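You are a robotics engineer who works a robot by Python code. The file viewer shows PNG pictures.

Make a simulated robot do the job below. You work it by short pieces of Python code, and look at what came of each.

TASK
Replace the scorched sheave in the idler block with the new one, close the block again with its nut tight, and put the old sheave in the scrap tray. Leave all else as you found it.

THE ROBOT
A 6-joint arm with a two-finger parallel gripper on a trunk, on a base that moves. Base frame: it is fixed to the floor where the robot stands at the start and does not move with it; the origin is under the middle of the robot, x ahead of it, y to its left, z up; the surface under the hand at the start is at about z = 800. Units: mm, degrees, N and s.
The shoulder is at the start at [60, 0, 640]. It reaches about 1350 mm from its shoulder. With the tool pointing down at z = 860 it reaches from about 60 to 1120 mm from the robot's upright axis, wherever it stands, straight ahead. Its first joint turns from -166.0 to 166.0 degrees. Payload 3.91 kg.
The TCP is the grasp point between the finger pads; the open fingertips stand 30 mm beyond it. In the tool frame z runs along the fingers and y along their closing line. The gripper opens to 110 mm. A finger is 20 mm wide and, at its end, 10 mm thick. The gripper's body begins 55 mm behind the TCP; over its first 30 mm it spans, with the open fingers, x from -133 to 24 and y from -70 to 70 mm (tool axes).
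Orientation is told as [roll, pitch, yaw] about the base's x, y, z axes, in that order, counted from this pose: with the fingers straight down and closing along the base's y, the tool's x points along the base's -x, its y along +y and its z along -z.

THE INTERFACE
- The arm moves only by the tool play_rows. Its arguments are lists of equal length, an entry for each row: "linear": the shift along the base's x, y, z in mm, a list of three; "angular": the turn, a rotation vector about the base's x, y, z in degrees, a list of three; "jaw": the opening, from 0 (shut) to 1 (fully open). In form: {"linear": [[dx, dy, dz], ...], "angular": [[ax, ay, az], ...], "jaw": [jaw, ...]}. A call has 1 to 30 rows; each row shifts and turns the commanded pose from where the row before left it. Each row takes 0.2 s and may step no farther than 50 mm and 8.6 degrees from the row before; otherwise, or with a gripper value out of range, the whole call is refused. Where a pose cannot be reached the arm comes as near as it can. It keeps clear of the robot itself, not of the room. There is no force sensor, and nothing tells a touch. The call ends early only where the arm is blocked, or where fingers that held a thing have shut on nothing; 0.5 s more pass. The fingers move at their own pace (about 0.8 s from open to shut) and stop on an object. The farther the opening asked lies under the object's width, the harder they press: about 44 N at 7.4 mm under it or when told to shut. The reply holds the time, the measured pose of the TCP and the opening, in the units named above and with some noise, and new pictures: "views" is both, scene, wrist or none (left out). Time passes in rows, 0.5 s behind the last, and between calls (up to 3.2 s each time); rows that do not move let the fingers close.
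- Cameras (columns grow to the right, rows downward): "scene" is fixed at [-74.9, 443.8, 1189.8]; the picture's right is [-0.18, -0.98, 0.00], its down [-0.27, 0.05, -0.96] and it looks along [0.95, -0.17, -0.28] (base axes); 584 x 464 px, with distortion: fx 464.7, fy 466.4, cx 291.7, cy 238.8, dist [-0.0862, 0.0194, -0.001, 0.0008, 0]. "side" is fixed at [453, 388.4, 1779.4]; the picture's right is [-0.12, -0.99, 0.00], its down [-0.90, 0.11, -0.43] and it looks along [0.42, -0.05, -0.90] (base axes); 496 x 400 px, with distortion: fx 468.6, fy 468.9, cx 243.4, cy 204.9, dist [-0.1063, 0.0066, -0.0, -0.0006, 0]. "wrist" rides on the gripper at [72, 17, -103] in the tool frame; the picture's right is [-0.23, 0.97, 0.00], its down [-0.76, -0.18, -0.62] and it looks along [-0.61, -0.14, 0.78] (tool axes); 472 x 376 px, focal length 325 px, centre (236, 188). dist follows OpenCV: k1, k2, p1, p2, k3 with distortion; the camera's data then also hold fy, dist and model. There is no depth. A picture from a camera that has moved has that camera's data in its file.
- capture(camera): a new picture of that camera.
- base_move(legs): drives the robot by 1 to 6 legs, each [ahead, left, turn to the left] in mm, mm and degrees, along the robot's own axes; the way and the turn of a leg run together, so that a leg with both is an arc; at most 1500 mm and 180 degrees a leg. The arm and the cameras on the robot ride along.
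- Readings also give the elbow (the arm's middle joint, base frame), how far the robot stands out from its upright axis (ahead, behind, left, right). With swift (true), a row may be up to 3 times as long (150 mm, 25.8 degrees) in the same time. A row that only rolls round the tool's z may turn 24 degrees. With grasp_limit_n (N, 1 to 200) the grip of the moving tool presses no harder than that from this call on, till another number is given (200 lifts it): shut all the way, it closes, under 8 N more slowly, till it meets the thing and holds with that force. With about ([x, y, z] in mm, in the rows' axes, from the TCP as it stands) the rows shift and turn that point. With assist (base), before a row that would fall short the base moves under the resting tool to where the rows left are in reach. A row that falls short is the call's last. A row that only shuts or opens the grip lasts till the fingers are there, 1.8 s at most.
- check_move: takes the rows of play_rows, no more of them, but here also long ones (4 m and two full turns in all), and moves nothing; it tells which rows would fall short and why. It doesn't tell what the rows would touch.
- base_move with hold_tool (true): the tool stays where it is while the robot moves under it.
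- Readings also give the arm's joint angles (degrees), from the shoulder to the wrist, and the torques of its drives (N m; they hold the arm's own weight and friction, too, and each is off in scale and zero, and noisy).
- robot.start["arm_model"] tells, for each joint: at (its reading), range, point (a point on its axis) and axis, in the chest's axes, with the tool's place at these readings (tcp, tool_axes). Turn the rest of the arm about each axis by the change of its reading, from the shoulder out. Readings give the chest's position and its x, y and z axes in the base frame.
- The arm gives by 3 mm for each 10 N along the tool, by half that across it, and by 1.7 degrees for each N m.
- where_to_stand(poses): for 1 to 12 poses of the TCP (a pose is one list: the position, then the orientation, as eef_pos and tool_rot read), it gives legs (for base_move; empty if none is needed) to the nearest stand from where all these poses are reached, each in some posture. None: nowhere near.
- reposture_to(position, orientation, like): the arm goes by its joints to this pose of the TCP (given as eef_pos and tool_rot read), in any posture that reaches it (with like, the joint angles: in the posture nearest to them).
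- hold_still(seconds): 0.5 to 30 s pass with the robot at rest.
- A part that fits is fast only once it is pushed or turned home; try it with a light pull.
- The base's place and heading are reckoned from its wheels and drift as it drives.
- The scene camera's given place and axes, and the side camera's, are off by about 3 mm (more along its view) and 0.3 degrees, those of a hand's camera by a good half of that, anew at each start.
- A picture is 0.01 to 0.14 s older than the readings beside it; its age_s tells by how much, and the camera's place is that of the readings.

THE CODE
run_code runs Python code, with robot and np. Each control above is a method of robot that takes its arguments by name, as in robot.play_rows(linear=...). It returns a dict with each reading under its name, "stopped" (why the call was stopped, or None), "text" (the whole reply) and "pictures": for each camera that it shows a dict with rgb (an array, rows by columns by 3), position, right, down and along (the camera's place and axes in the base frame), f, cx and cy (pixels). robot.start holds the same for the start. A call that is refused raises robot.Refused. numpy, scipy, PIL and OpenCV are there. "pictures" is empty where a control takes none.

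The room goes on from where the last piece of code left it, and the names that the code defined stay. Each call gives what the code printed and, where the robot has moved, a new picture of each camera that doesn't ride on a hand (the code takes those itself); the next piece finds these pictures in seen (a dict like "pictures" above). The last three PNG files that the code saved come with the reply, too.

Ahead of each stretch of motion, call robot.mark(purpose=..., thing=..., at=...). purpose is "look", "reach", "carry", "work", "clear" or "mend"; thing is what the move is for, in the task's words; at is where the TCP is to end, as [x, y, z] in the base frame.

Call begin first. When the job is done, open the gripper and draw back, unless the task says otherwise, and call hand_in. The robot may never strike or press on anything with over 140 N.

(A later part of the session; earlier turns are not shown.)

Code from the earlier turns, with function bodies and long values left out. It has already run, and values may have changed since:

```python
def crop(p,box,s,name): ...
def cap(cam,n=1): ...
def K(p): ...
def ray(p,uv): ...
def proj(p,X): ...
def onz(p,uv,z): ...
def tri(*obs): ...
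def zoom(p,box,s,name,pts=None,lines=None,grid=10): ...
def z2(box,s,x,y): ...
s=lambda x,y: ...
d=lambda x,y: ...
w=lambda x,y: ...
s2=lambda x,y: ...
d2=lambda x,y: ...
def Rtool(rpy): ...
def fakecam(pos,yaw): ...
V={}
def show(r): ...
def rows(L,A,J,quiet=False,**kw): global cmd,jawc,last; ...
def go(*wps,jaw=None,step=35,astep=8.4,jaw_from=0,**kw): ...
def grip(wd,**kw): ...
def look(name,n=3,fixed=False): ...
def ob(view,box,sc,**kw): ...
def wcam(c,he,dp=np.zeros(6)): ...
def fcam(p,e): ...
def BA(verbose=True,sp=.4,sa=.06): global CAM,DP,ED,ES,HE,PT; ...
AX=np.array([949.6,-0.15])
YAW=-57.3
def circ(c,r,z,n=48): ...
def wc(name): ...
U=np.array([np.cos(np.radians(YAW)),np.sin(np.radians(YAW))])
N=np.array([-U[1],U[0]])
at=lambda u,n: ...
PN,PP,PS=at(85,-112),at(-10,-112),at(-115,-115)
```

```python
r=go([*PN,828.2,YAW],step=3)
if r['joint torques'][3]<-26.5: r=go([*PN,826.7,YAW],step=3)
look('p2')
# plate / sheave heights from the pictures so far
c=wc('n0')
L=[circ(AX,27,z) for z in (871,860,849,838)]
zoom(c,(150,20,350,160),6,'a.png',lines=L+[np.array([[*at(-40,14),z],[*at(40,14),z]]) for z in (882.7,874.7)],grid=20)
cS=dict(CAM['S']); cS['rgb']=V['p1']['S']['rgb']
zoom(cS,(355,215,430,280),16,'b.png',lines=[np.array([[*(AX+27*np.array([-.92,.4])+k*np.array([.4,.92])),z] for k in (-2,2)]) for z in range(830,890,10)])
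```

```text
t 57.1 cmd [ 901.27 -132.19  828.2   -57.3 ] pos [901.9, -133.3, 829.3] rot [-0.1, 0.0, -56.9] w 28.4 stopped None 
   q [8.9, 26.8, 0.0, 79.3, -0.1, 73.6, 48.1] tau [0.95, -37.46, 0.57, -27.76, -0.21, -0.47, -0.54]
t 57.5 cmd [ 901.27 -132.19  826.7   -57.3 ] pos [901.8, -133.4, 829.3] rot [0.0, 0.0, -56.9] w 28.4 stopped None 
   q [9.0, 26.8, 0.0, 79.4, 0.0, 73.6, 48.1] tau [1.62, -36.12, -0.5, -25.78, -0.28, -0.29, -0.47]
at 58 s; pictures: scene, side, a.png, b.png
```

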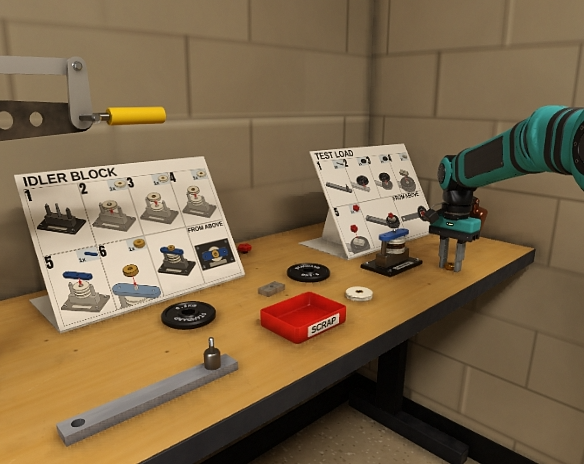

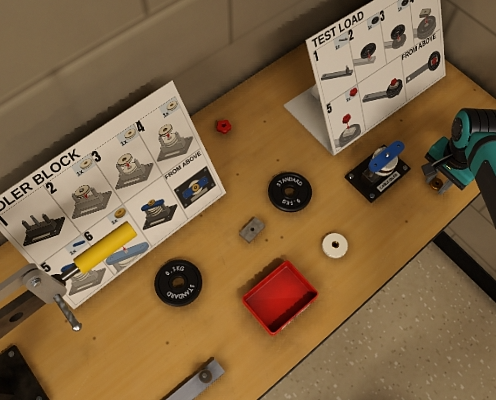

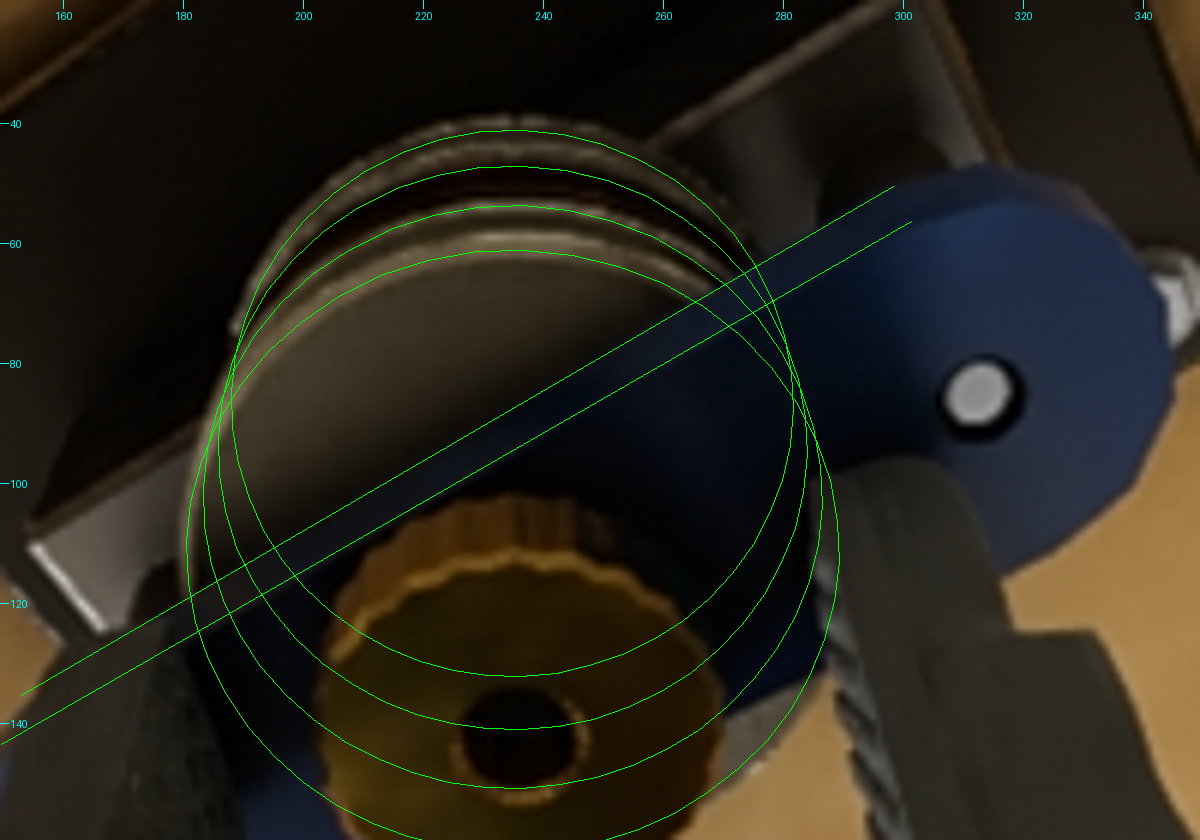

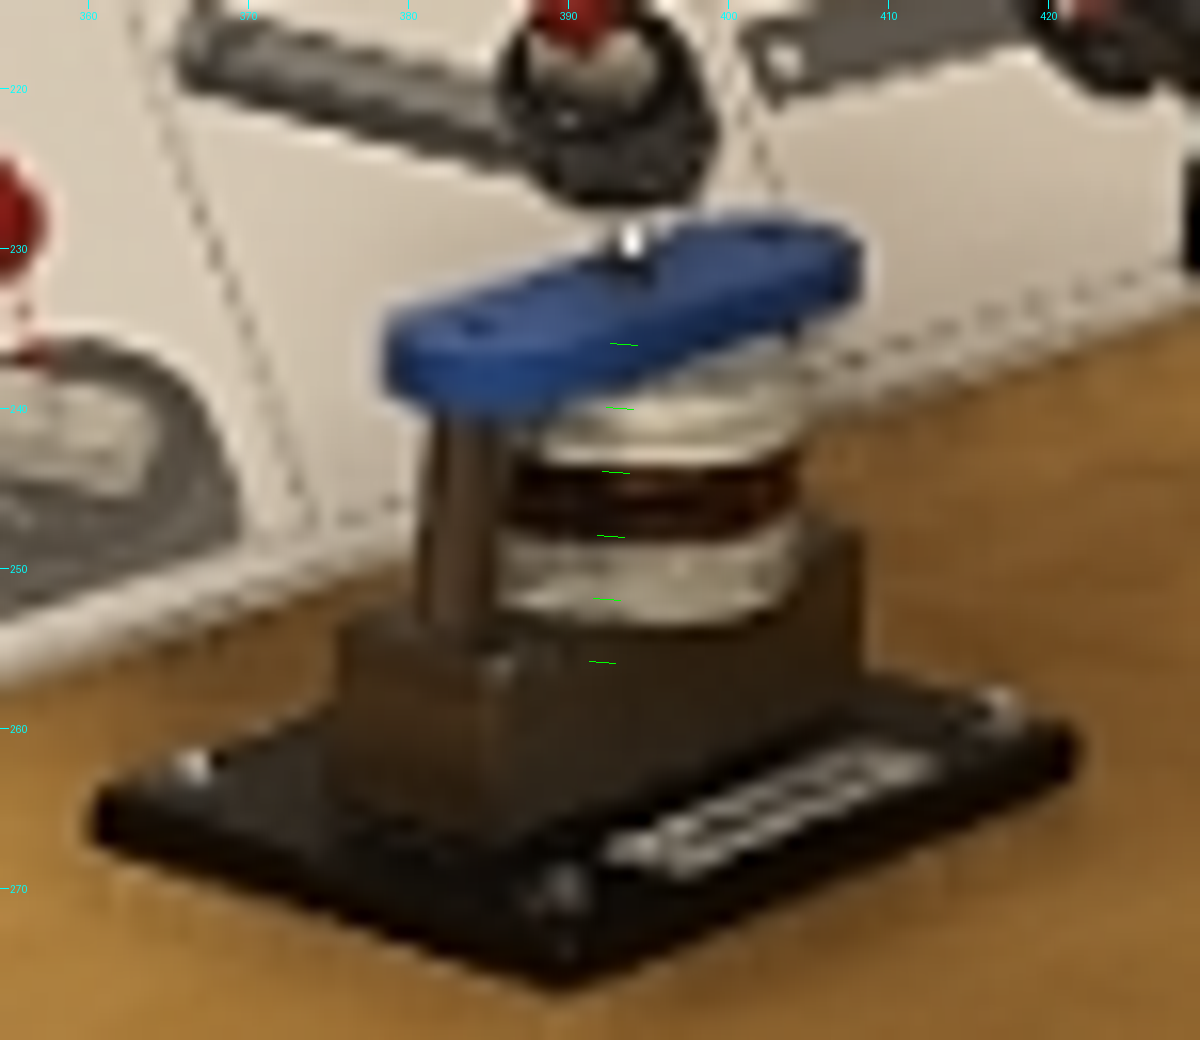

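```python
robot.mark(purpose='clear',thing='nut of the idler block',at=[*PN,860])
grip(46,quiet=True); look('p3')
robot.mark(purpose='reach',thing='blue top plate of the idler block',at=[*AX,905.7])
go([*PN,860,YAW,20],[*at(62,-85),925,YAW],[*at(12,-16),940,YAW],[*AX,925,YAW,15]); look('q0')
zoom(wc('p3'),(100,0,400,230),4,'a.png',lines=[circ(PN,15,797+14.5)],grid=20)
zoom(wc('q0'),(100,0,400,230),4,'b.png',lines=[circ(AX,4,888),circ(AX,27.5,872),circ(PT['hL'],3,882.7),circ(PT['hR'],3,882.7)],grid=20)
```

```text
t 60.7 cmd [949.6   -0.15 925.   -57.3 ] pos [948.6, -0.3, 927.8] rot [-0.1, 0.0, -56.9] w 46.3 stopped None 
   q [0.0, 29.8, 0.0, 64.5, 0.0, 85.5, 57.0] tau [0.34, -39.15, -0.22, -28.87, -0.24, -0.35, -0.52]
at 61 s; pictures: scene, side, a.png, b.png
```

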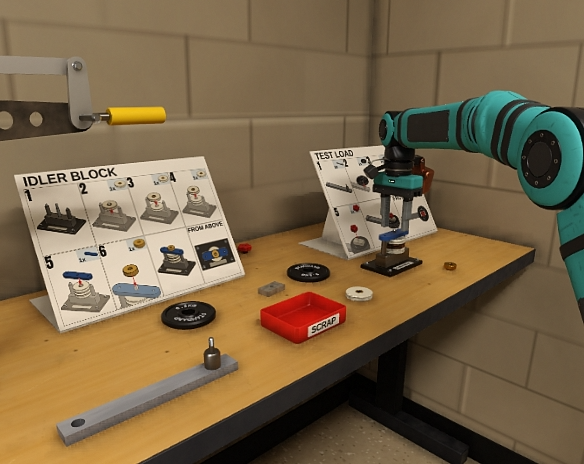

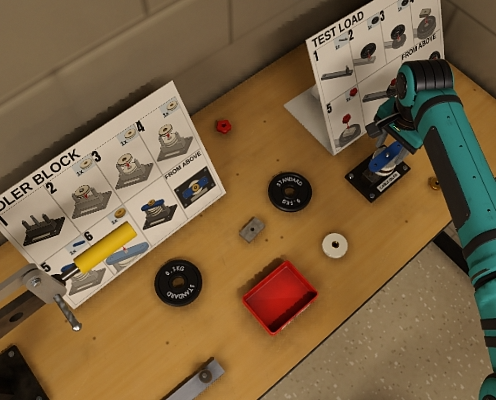

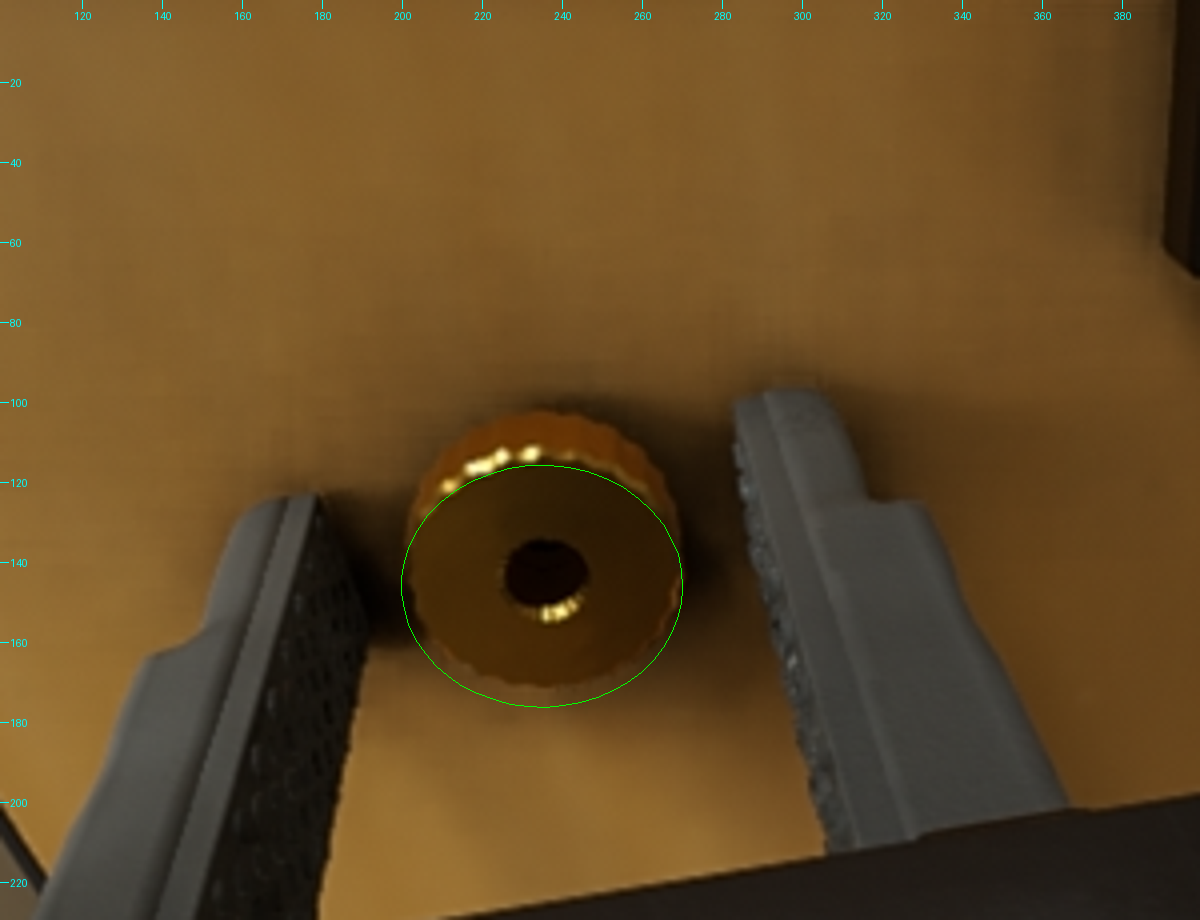

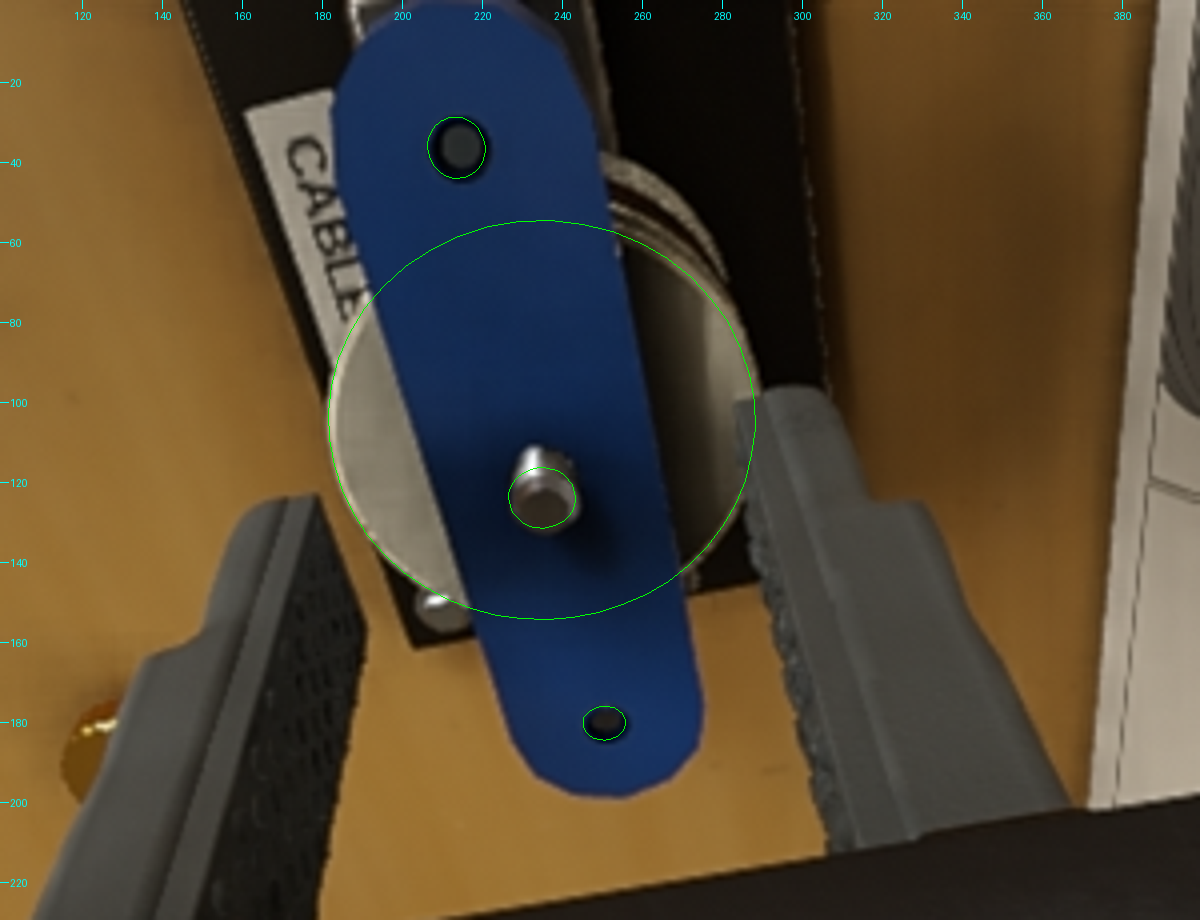

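```python
go([*AX,905.0,YAW],step=8); look('q1',fixed=True)
grip(0); look('q2')
robot.mark(purpose='carry',thing='blue top plate of the idler block',at=[*PP,827])
go([*AX,910,YAW],step=2); look('q3',fixed=True)
for k,n in zip(['q2','q3'],'abc'):
    zoom(wc(k),(100,0,400,230),4,n+'.png',lines=[circ(AX,3,890),circ(AX,27.5,872),circ(PT['hL'],3,882.7),circ(PT['hR'],3,882.7)],grid=20)
zoom(V['q3']['S'],(355,205,430,280),14,'c.png')
```

```text
t 61.6 cmd [949.6   -0.15 905.   -57.3 ] pos [949.2, -0.9, 905.6] rot [-0.1, 0.1, -56.9] w 46.3 stopped None 
   q [0.1, 29.8, 0.0, 66.5, 0.0, 83.5, 57.0] tau [0.24, -40.45, -0.27, -28.62, -0.3, -0.35, -0.4]
t 62.2 cmd [949.6   -0.15 905.   -57.3 ] pos [949.6, -0.4, 905.7] rot [0.0, 0.1, -56.9] w 26.8 stopped None 
   q [0.0, 29.8, 0.0, 66.5, 0.0, 83.4, 57.0] tau [-0.01, -39.56, 0.12, -28.61, -0.43, -0.12, -0.53]
t 63.2 cmd [949.6   -0.15 910.   -57.3 ] pos [949.8, 0.5, 911.3] rot [0.0, 0.1, -57.1] w 26.8 stopped None 
   q [0.0, 29.9, 0.0, 65.9, 0.0, 84.0, 57.0] tau [-1.18, -40.68, 0.05, -29.62, -0.26, -0.17, -0.55]
at 63 s; pictures: scene, side, a.png, b.png, c.png
```

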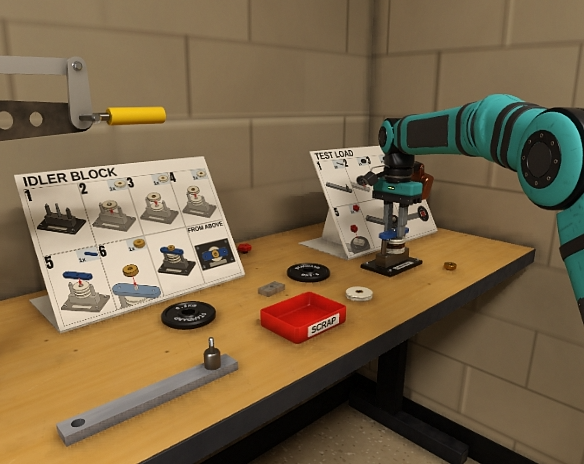

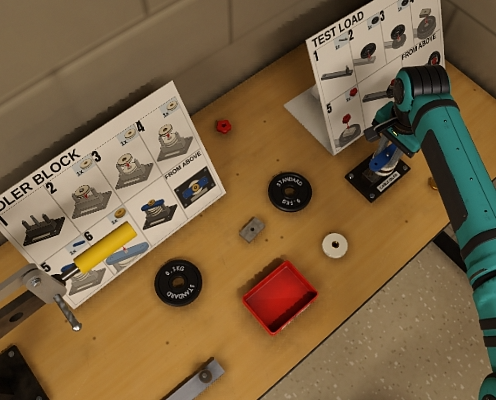

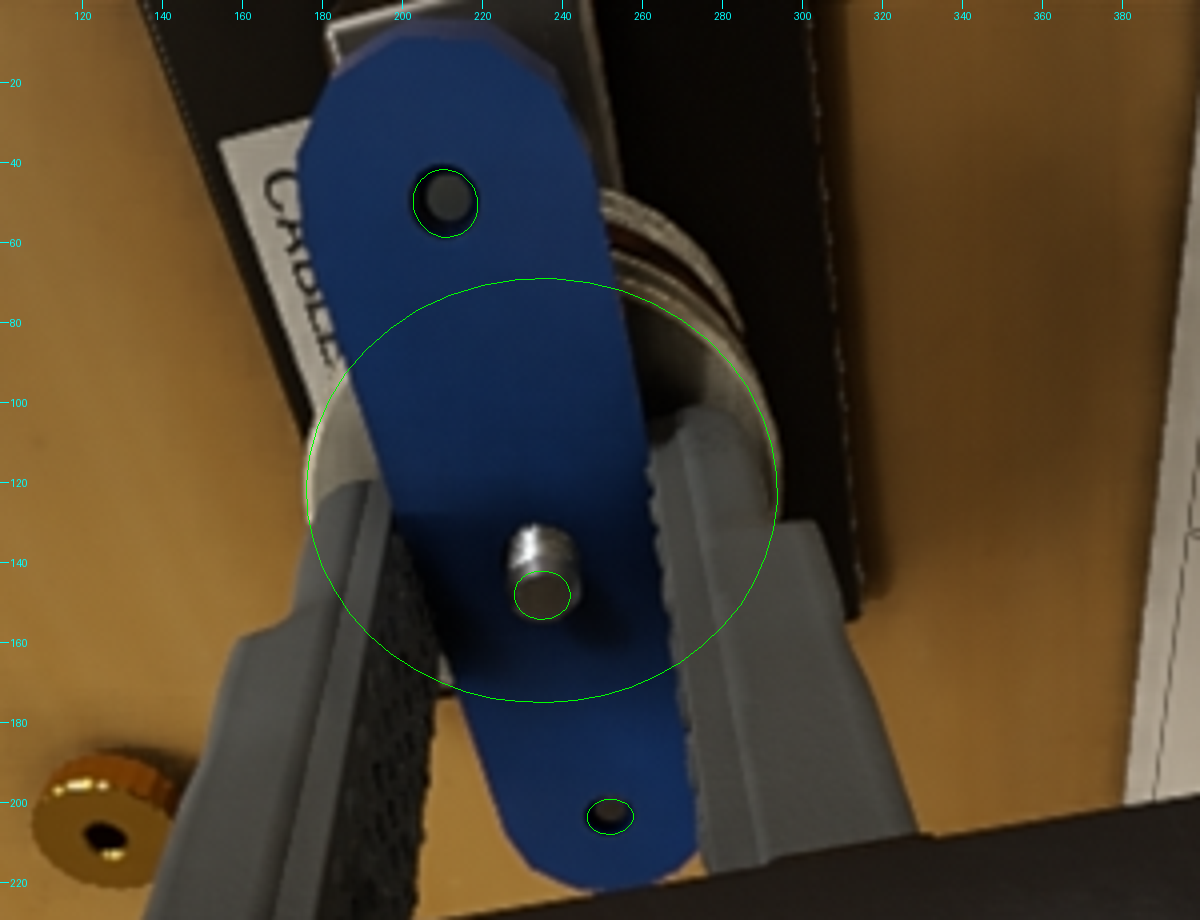

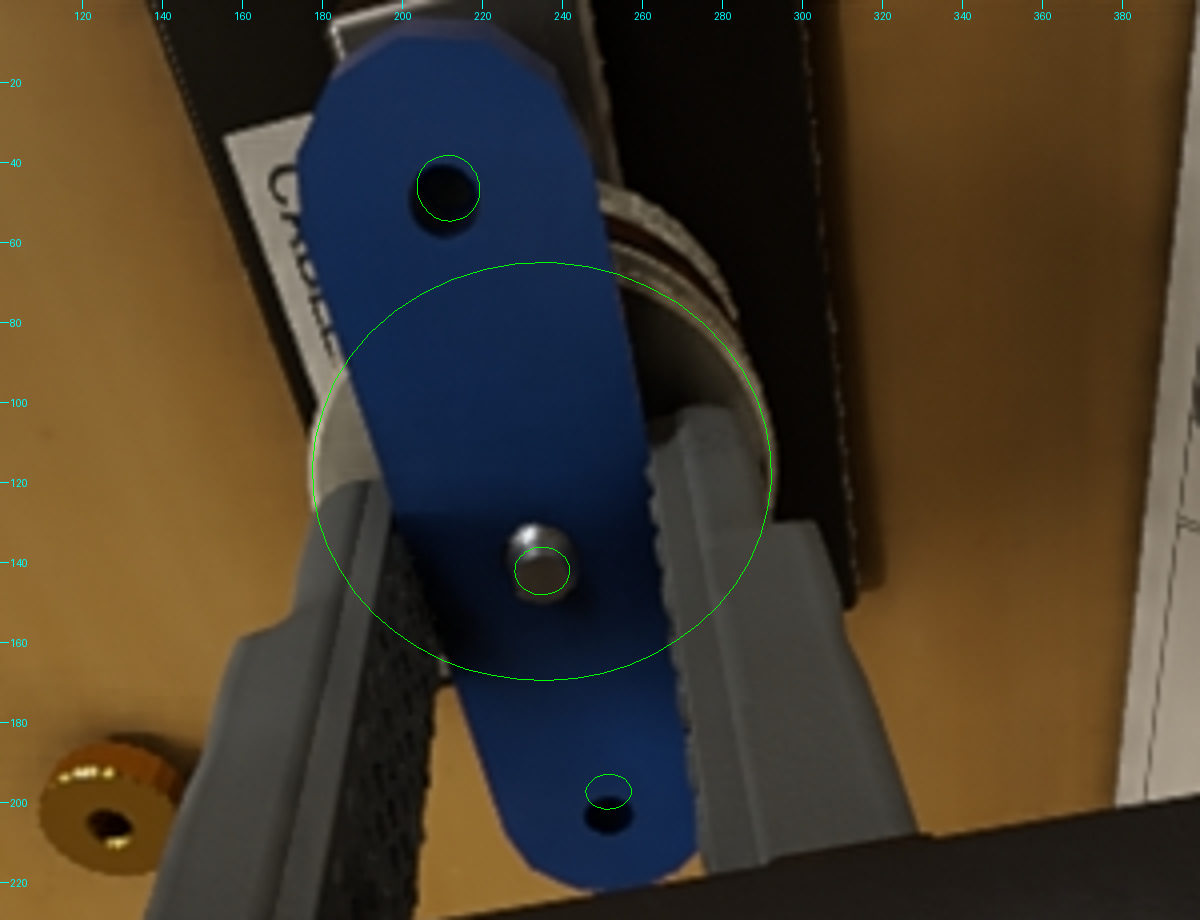

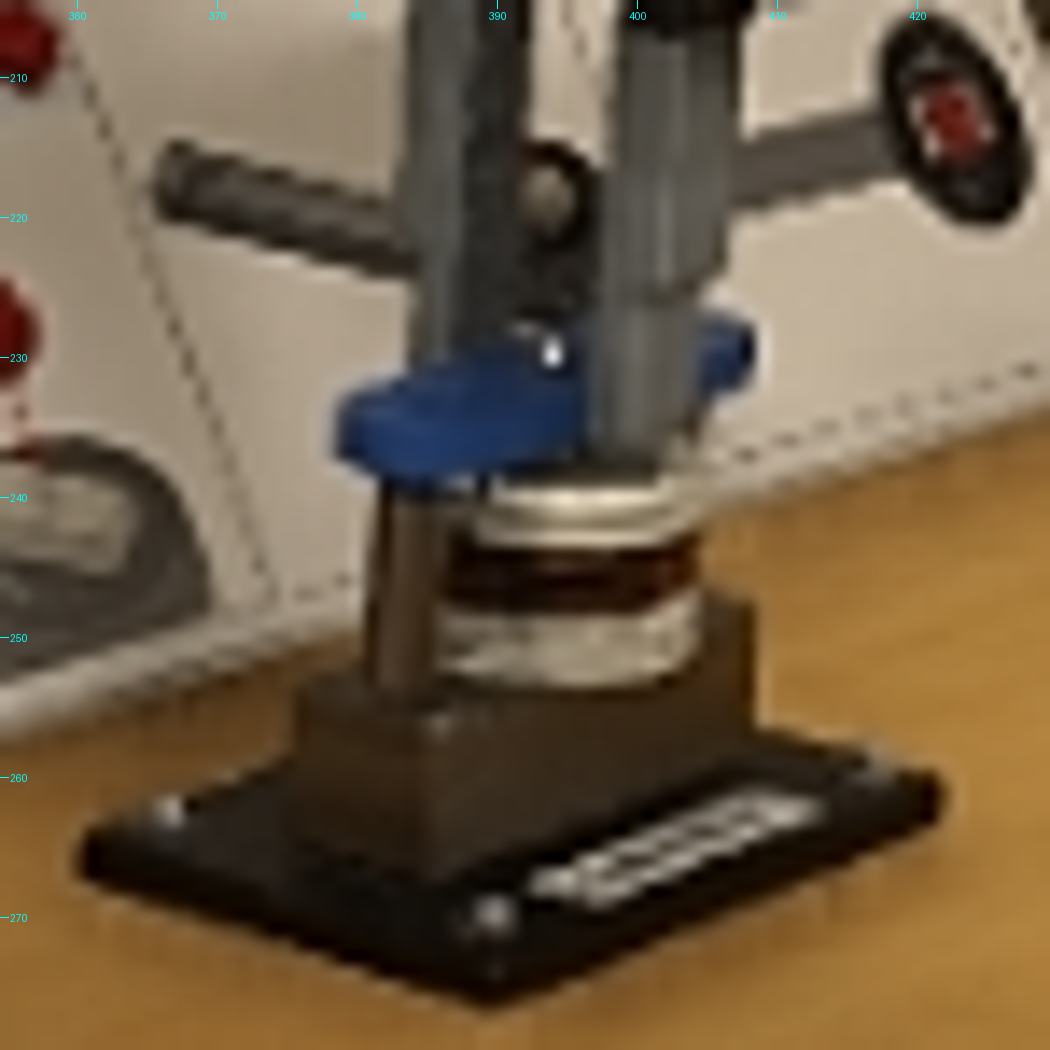

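```python
go([*AX,922,YAW,6],[*AX,936,YAW,14],[*at(-4,-45),936,YAW,28],[*at(-9,-100),900,YAW],[*PP,860,YAW],[*PP,835,YAW,14],[*PP,825.2,YAW,4]); look('q4',fixed=True)
zoom(wc('q4'),(100,0,400,230),4,'a.png',grid=20)
zoom(V['q4']['S'],(390,230,480,310),10,'b.png')
```

```text
t 66.2 cmd [849.95 -52.24 825.2  -57.3 ] pos [850.7, -52.2, 830.6] rot [0.1, 0.0, -57.1] w 26.8 stopped None 
   q [3.8, 21.0, 0.0, 88.3, 0.0, 70.4, 53.3] tau [-0.93, -28.66, 0.63, -24.03, 0.43, -0.49, -0.54]
at 66 s; pictures: scene, side, a.png, b.png
```

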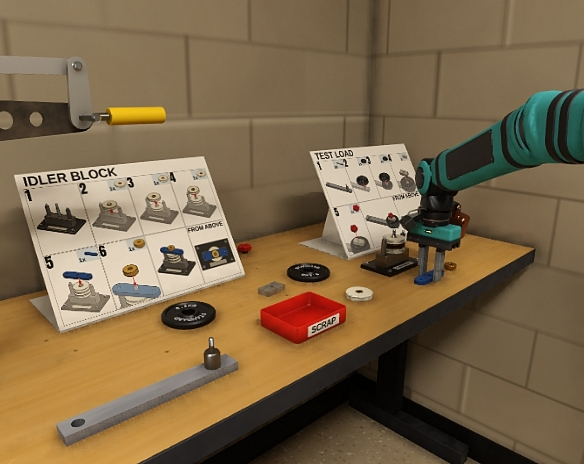

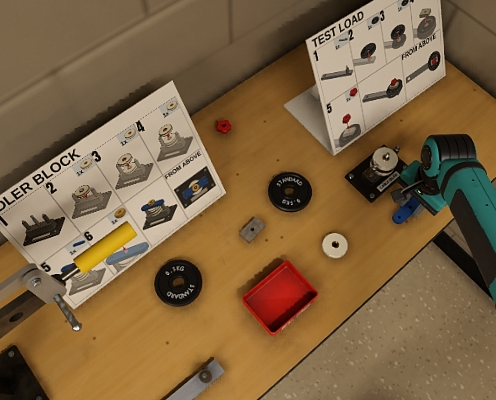

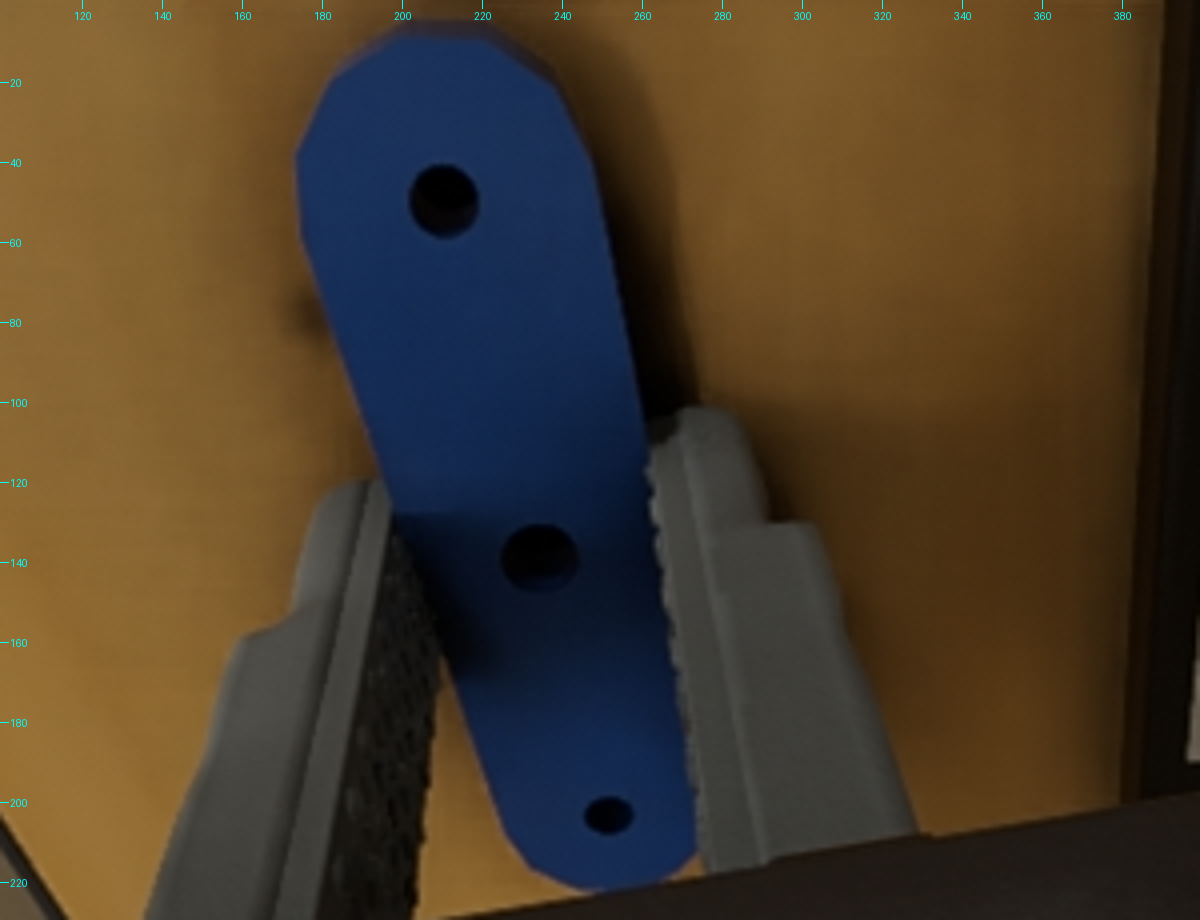

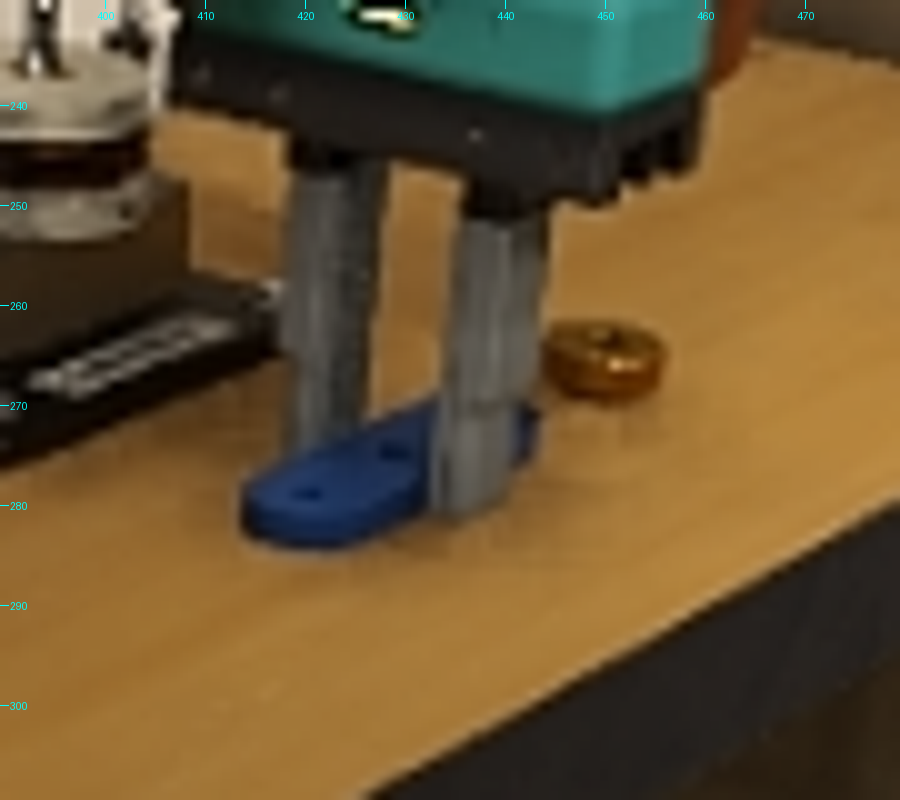

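```python
robot.mark(purpose='clear',thing='blue top plate of the idler block',at=[*PP,860])
rows([[0,0,2.6],[0,0,0]],[[0,0,0]]*2,[0,44/110]); look('q5',fixed=True)
robot.mark(purpose='reach',thing='top sheave',at=[*AX,893])
go([*PP,860,YAW,20],[*at(-8,-90),922,YAW],[*at(-2,-20),940,YAW],[*AX,925,YAW,15],jaw=72,jaw_from=1); look('s0',fixed=True)
zoom(wc('q5'),(100,0,400,230),4,'a.png',grid=20)
zoom(wc('s0'),(100,0,400,230),4,'b.png',lines=[circ(AX,3,890),circ(AX,27.5,872)],grid=20)
cS['rgb']=V['s0']['S']['rgb']
zoom(cS,(355,205,430,280),14,'c.png',lines=[np.array([[*(AX+27*np.array([-.92,.4])+k*np.array([.4,.92])),z] for k in (-2,2)]) for z in range(830,890,10)]+[np.array([[*at(u,n),895] for u,n in [(-10,36*sg),(-10,46*sg),(10,46*sg),(10,36*sg),(-10,36*sg)]]) for sg in (1,-1)])
```

```text
t 66.8 cmd [849.95 -52.24 827.8  -57.3 ] pos [850.8, -52.1, 830.6] rot [0.1, 0.0, -57.1] w 43.7 stopped None 
   q [3.8, 21.0, 0.0, 88.3, 0.0, 70.4, 53.3] tau [-0.6, -33.06, -0.74, -26.86, -0.15, -0.28, -0.47]
t 69.2 cmd [949.6   -0.15 925.   -57.3 ] pos [950.3, 0.2, 927.0] rot [-0.1, 0.1, -57.0] w 71.9 stopped None 
   q [0.0, 29.9, 0.0, 64.3, 0.0, 85.7, 57.1] tau [0.24, -39.92, 0.15, -28.56, -0.19, -0.45, -0.48]
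at 69 s; pictures: scene, side, a.png, b.png, c.png
```

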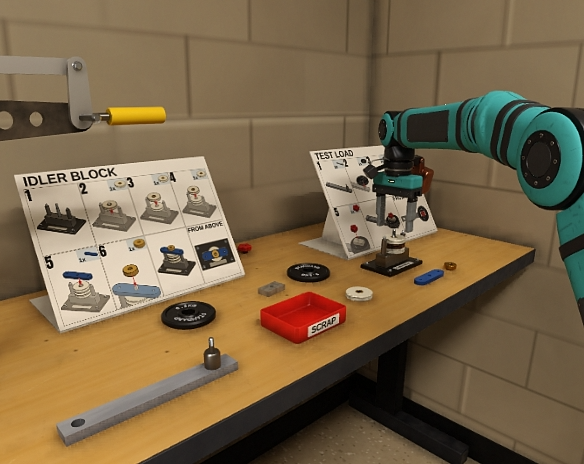

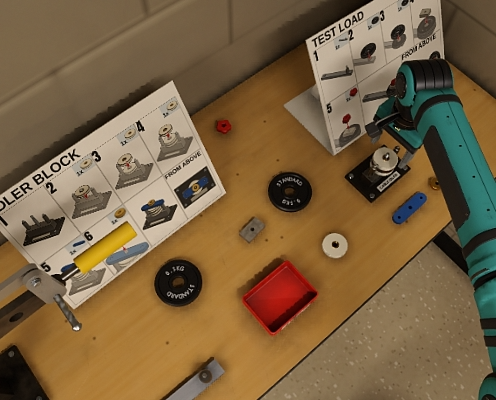

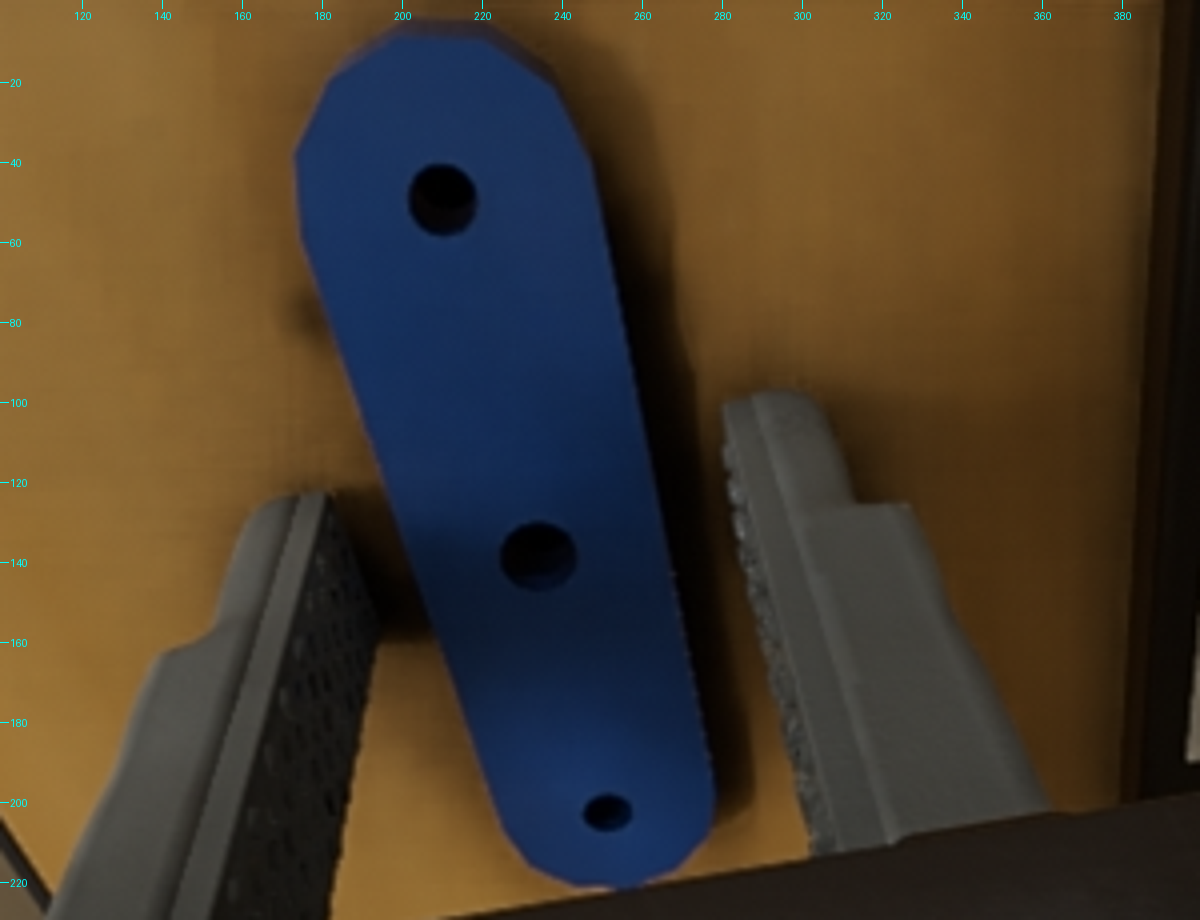

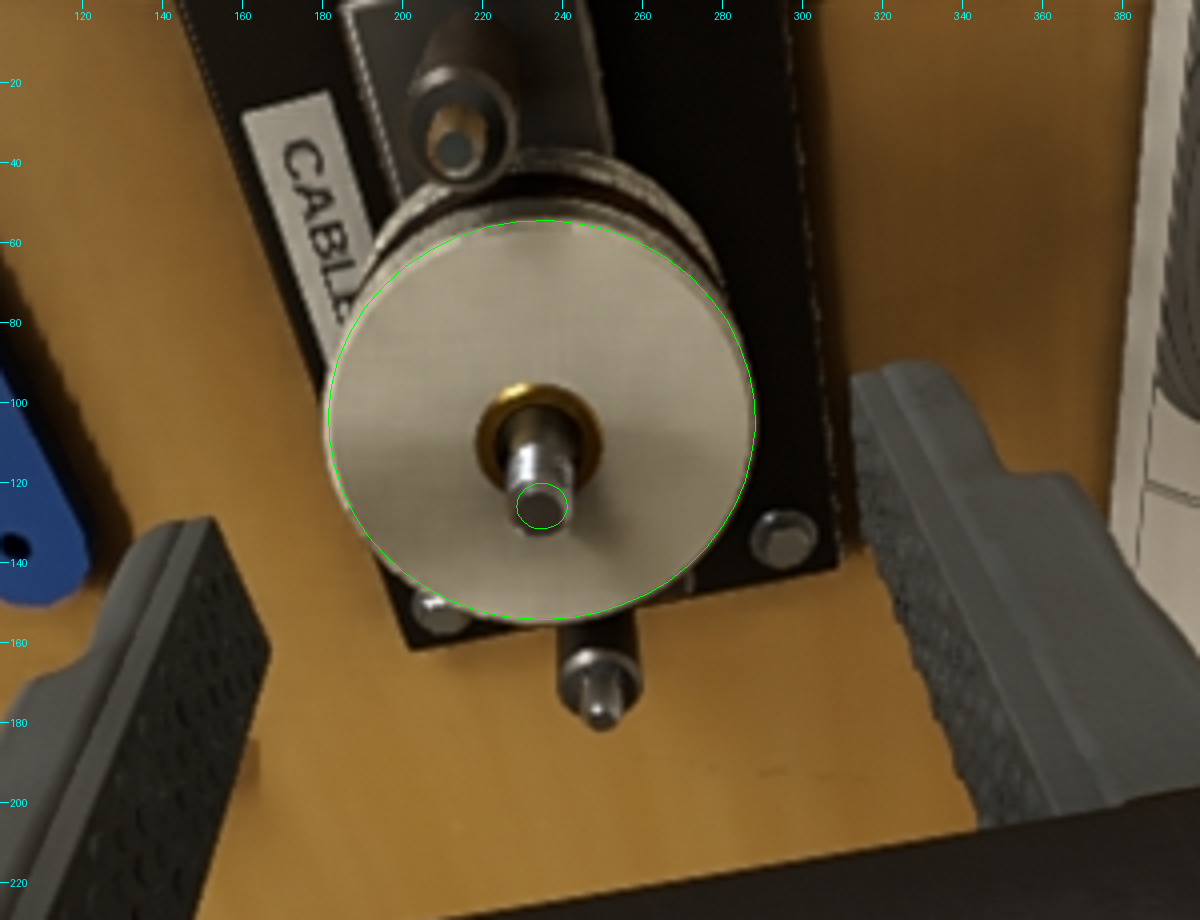

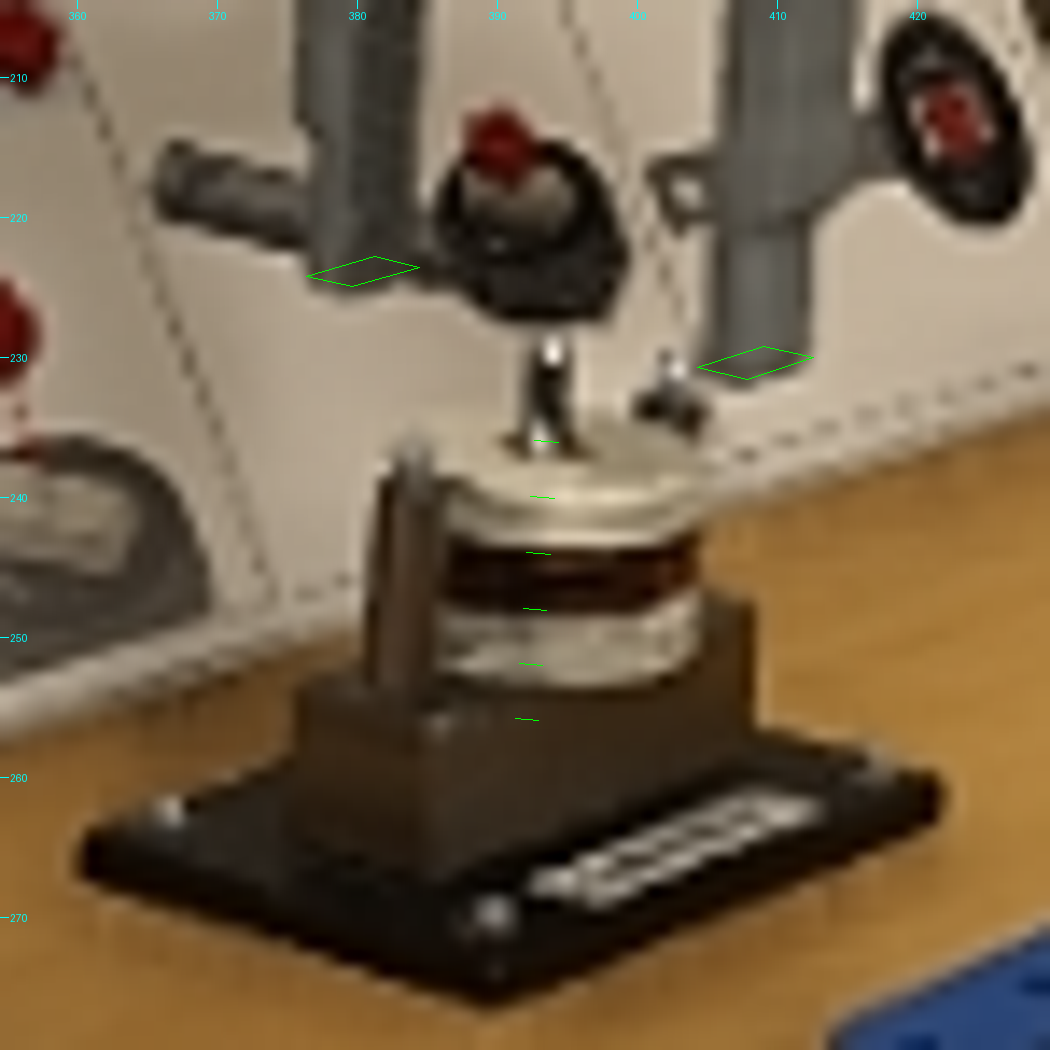

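```python
go([*AX,903,YAW,12],[*AX,893.7,YAW,5]); look('s1',fixed=True)
zoom(wc('s1'),(100,0,400,230),4,'b.png',lines=[circ(AX,3,890),circ(AX,28,872)],grid=20)
zoom(V['s1']['S'],(355,205,430,280),14,'c.png')
```

```text
t 70.3 cmd [949.6   -0.15 893.7  -57.3 ] pos [950.2, 0.5, 894.3] rot [-0.2, 0.2, -57.1] w 71.9 stopped None 
   q [0.0, 30.0, 0.0, 67.4, 0.0, 82.4, 57.0] tau [-0.16, -40.83, -0.45, -29.34, -0.19, -0.32, -0.42]
at 70 s; pictures: scene, side, b.png, c.png
```

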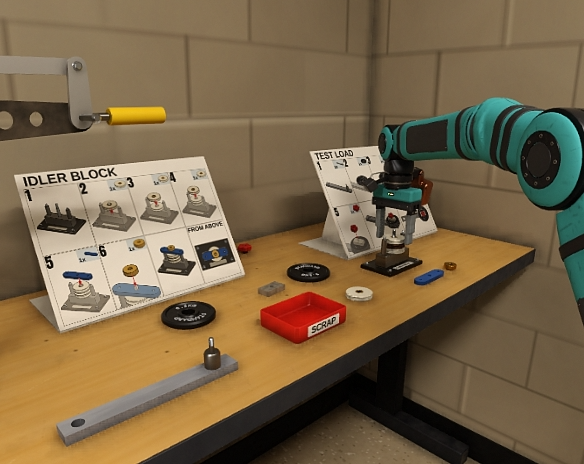

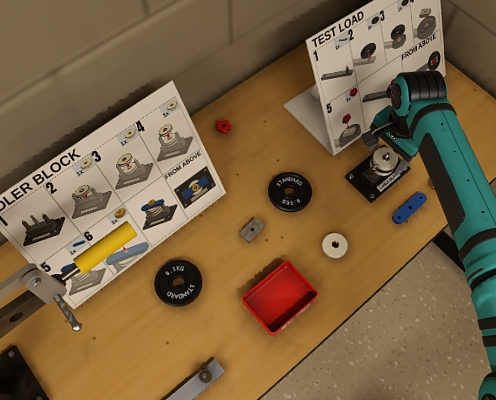

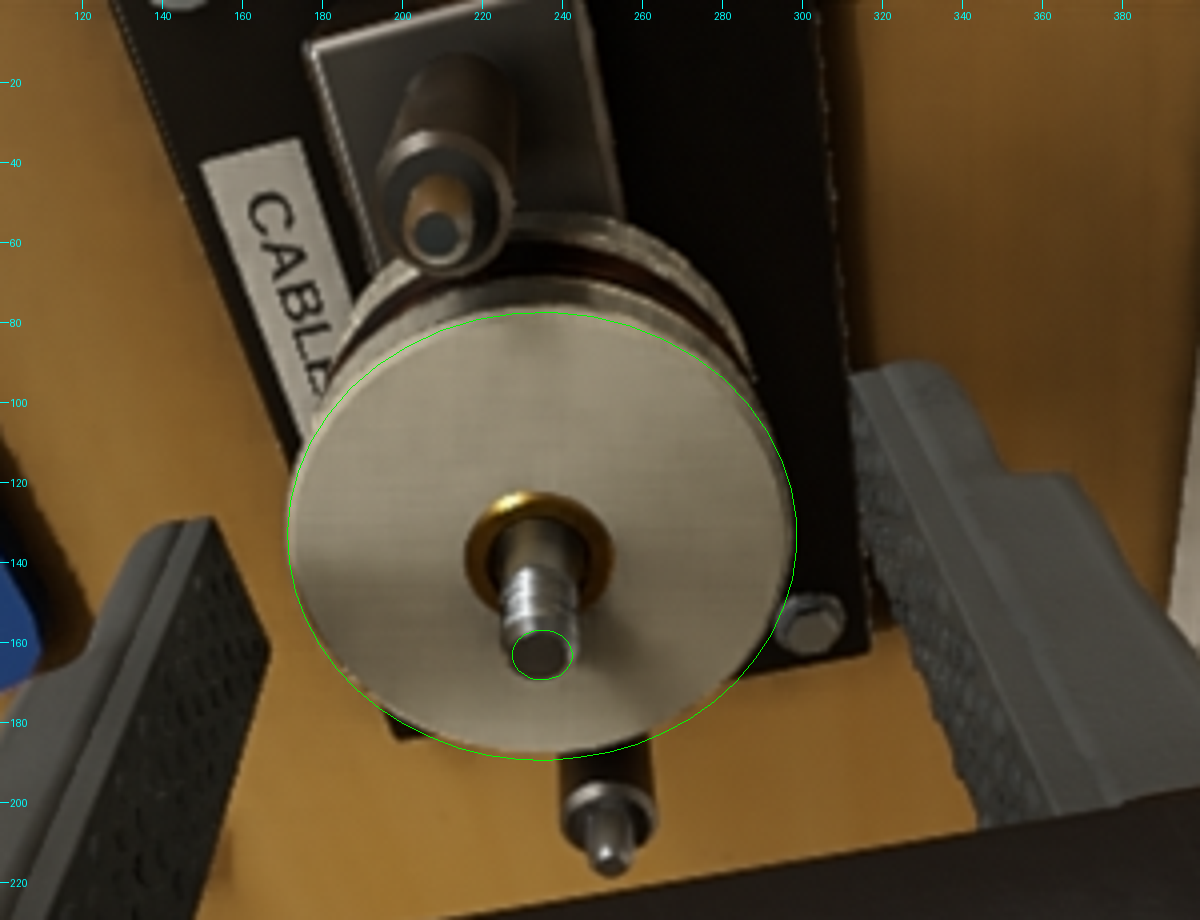

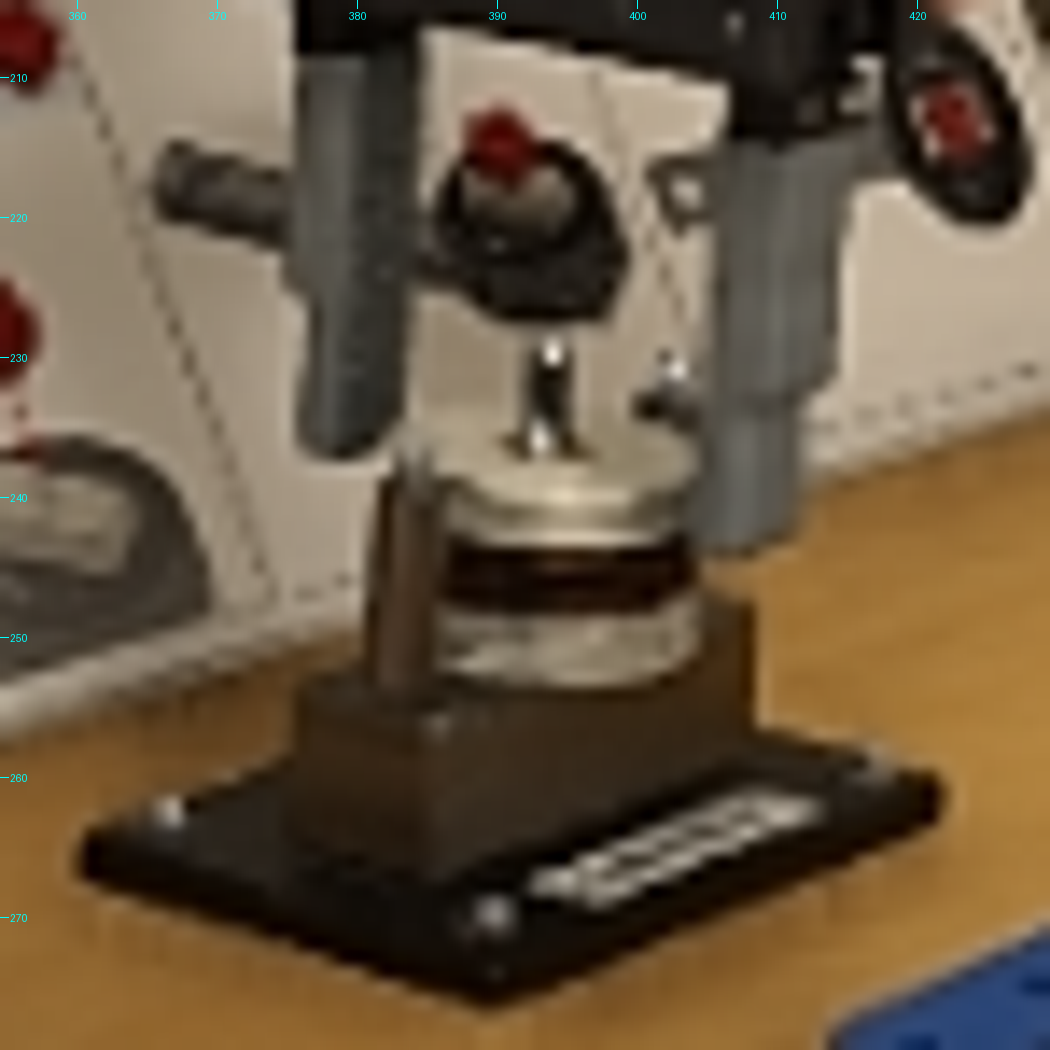

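```python
grip(0); look('s2')
robot.mark(purpose='carry',thing='top sheave',at=[*PS,830])
go([*AX,903,YAW],step=3.2); look('s3',fixed=True)
zoom(wc('s2'),(100,0,400,230),4,'a.png',lines=[circ(AX,3,890),circ(AX,28,872)],grid=20)
zoom(wc('s3'),(100,0,400,230),4,'b.png',lines=[circ(AX,3,890)],grid=20)
zoom(V['s3']['S'],(355,205,430,280),14,'c.png')
```

```text
t 71.3 cmd [949.6   -0.15 893.7  -57.3 ] pos [950.0, 0.8, 894.6] rot [-0.3, 0.2, -57.1] w 54.6 stopped None 
   q [0.0, 30.0, 0.0, 67.4, 0.0, 82.6, 57.1] tau [-0.32, -40.46, -0.54, -29.63, -0.26, -0.31, -0.56]
t 72.5 cmd [949.6   -0.15 903.   -57.3 ] pos [950.8, -0.7, 904.4] rot [-0.3, 0.2, -57.1] w 54.6 stopped None 
   q [0.0, 30.0, 0.0, 66.5, 0.0, 83.5, 57.0] tau [-0.49, -40.12, 0.5, -29.65, -0.33, -0.44, -0.54]
at 72 s; pictures: scene, side, a.png, b.png, c.png
```

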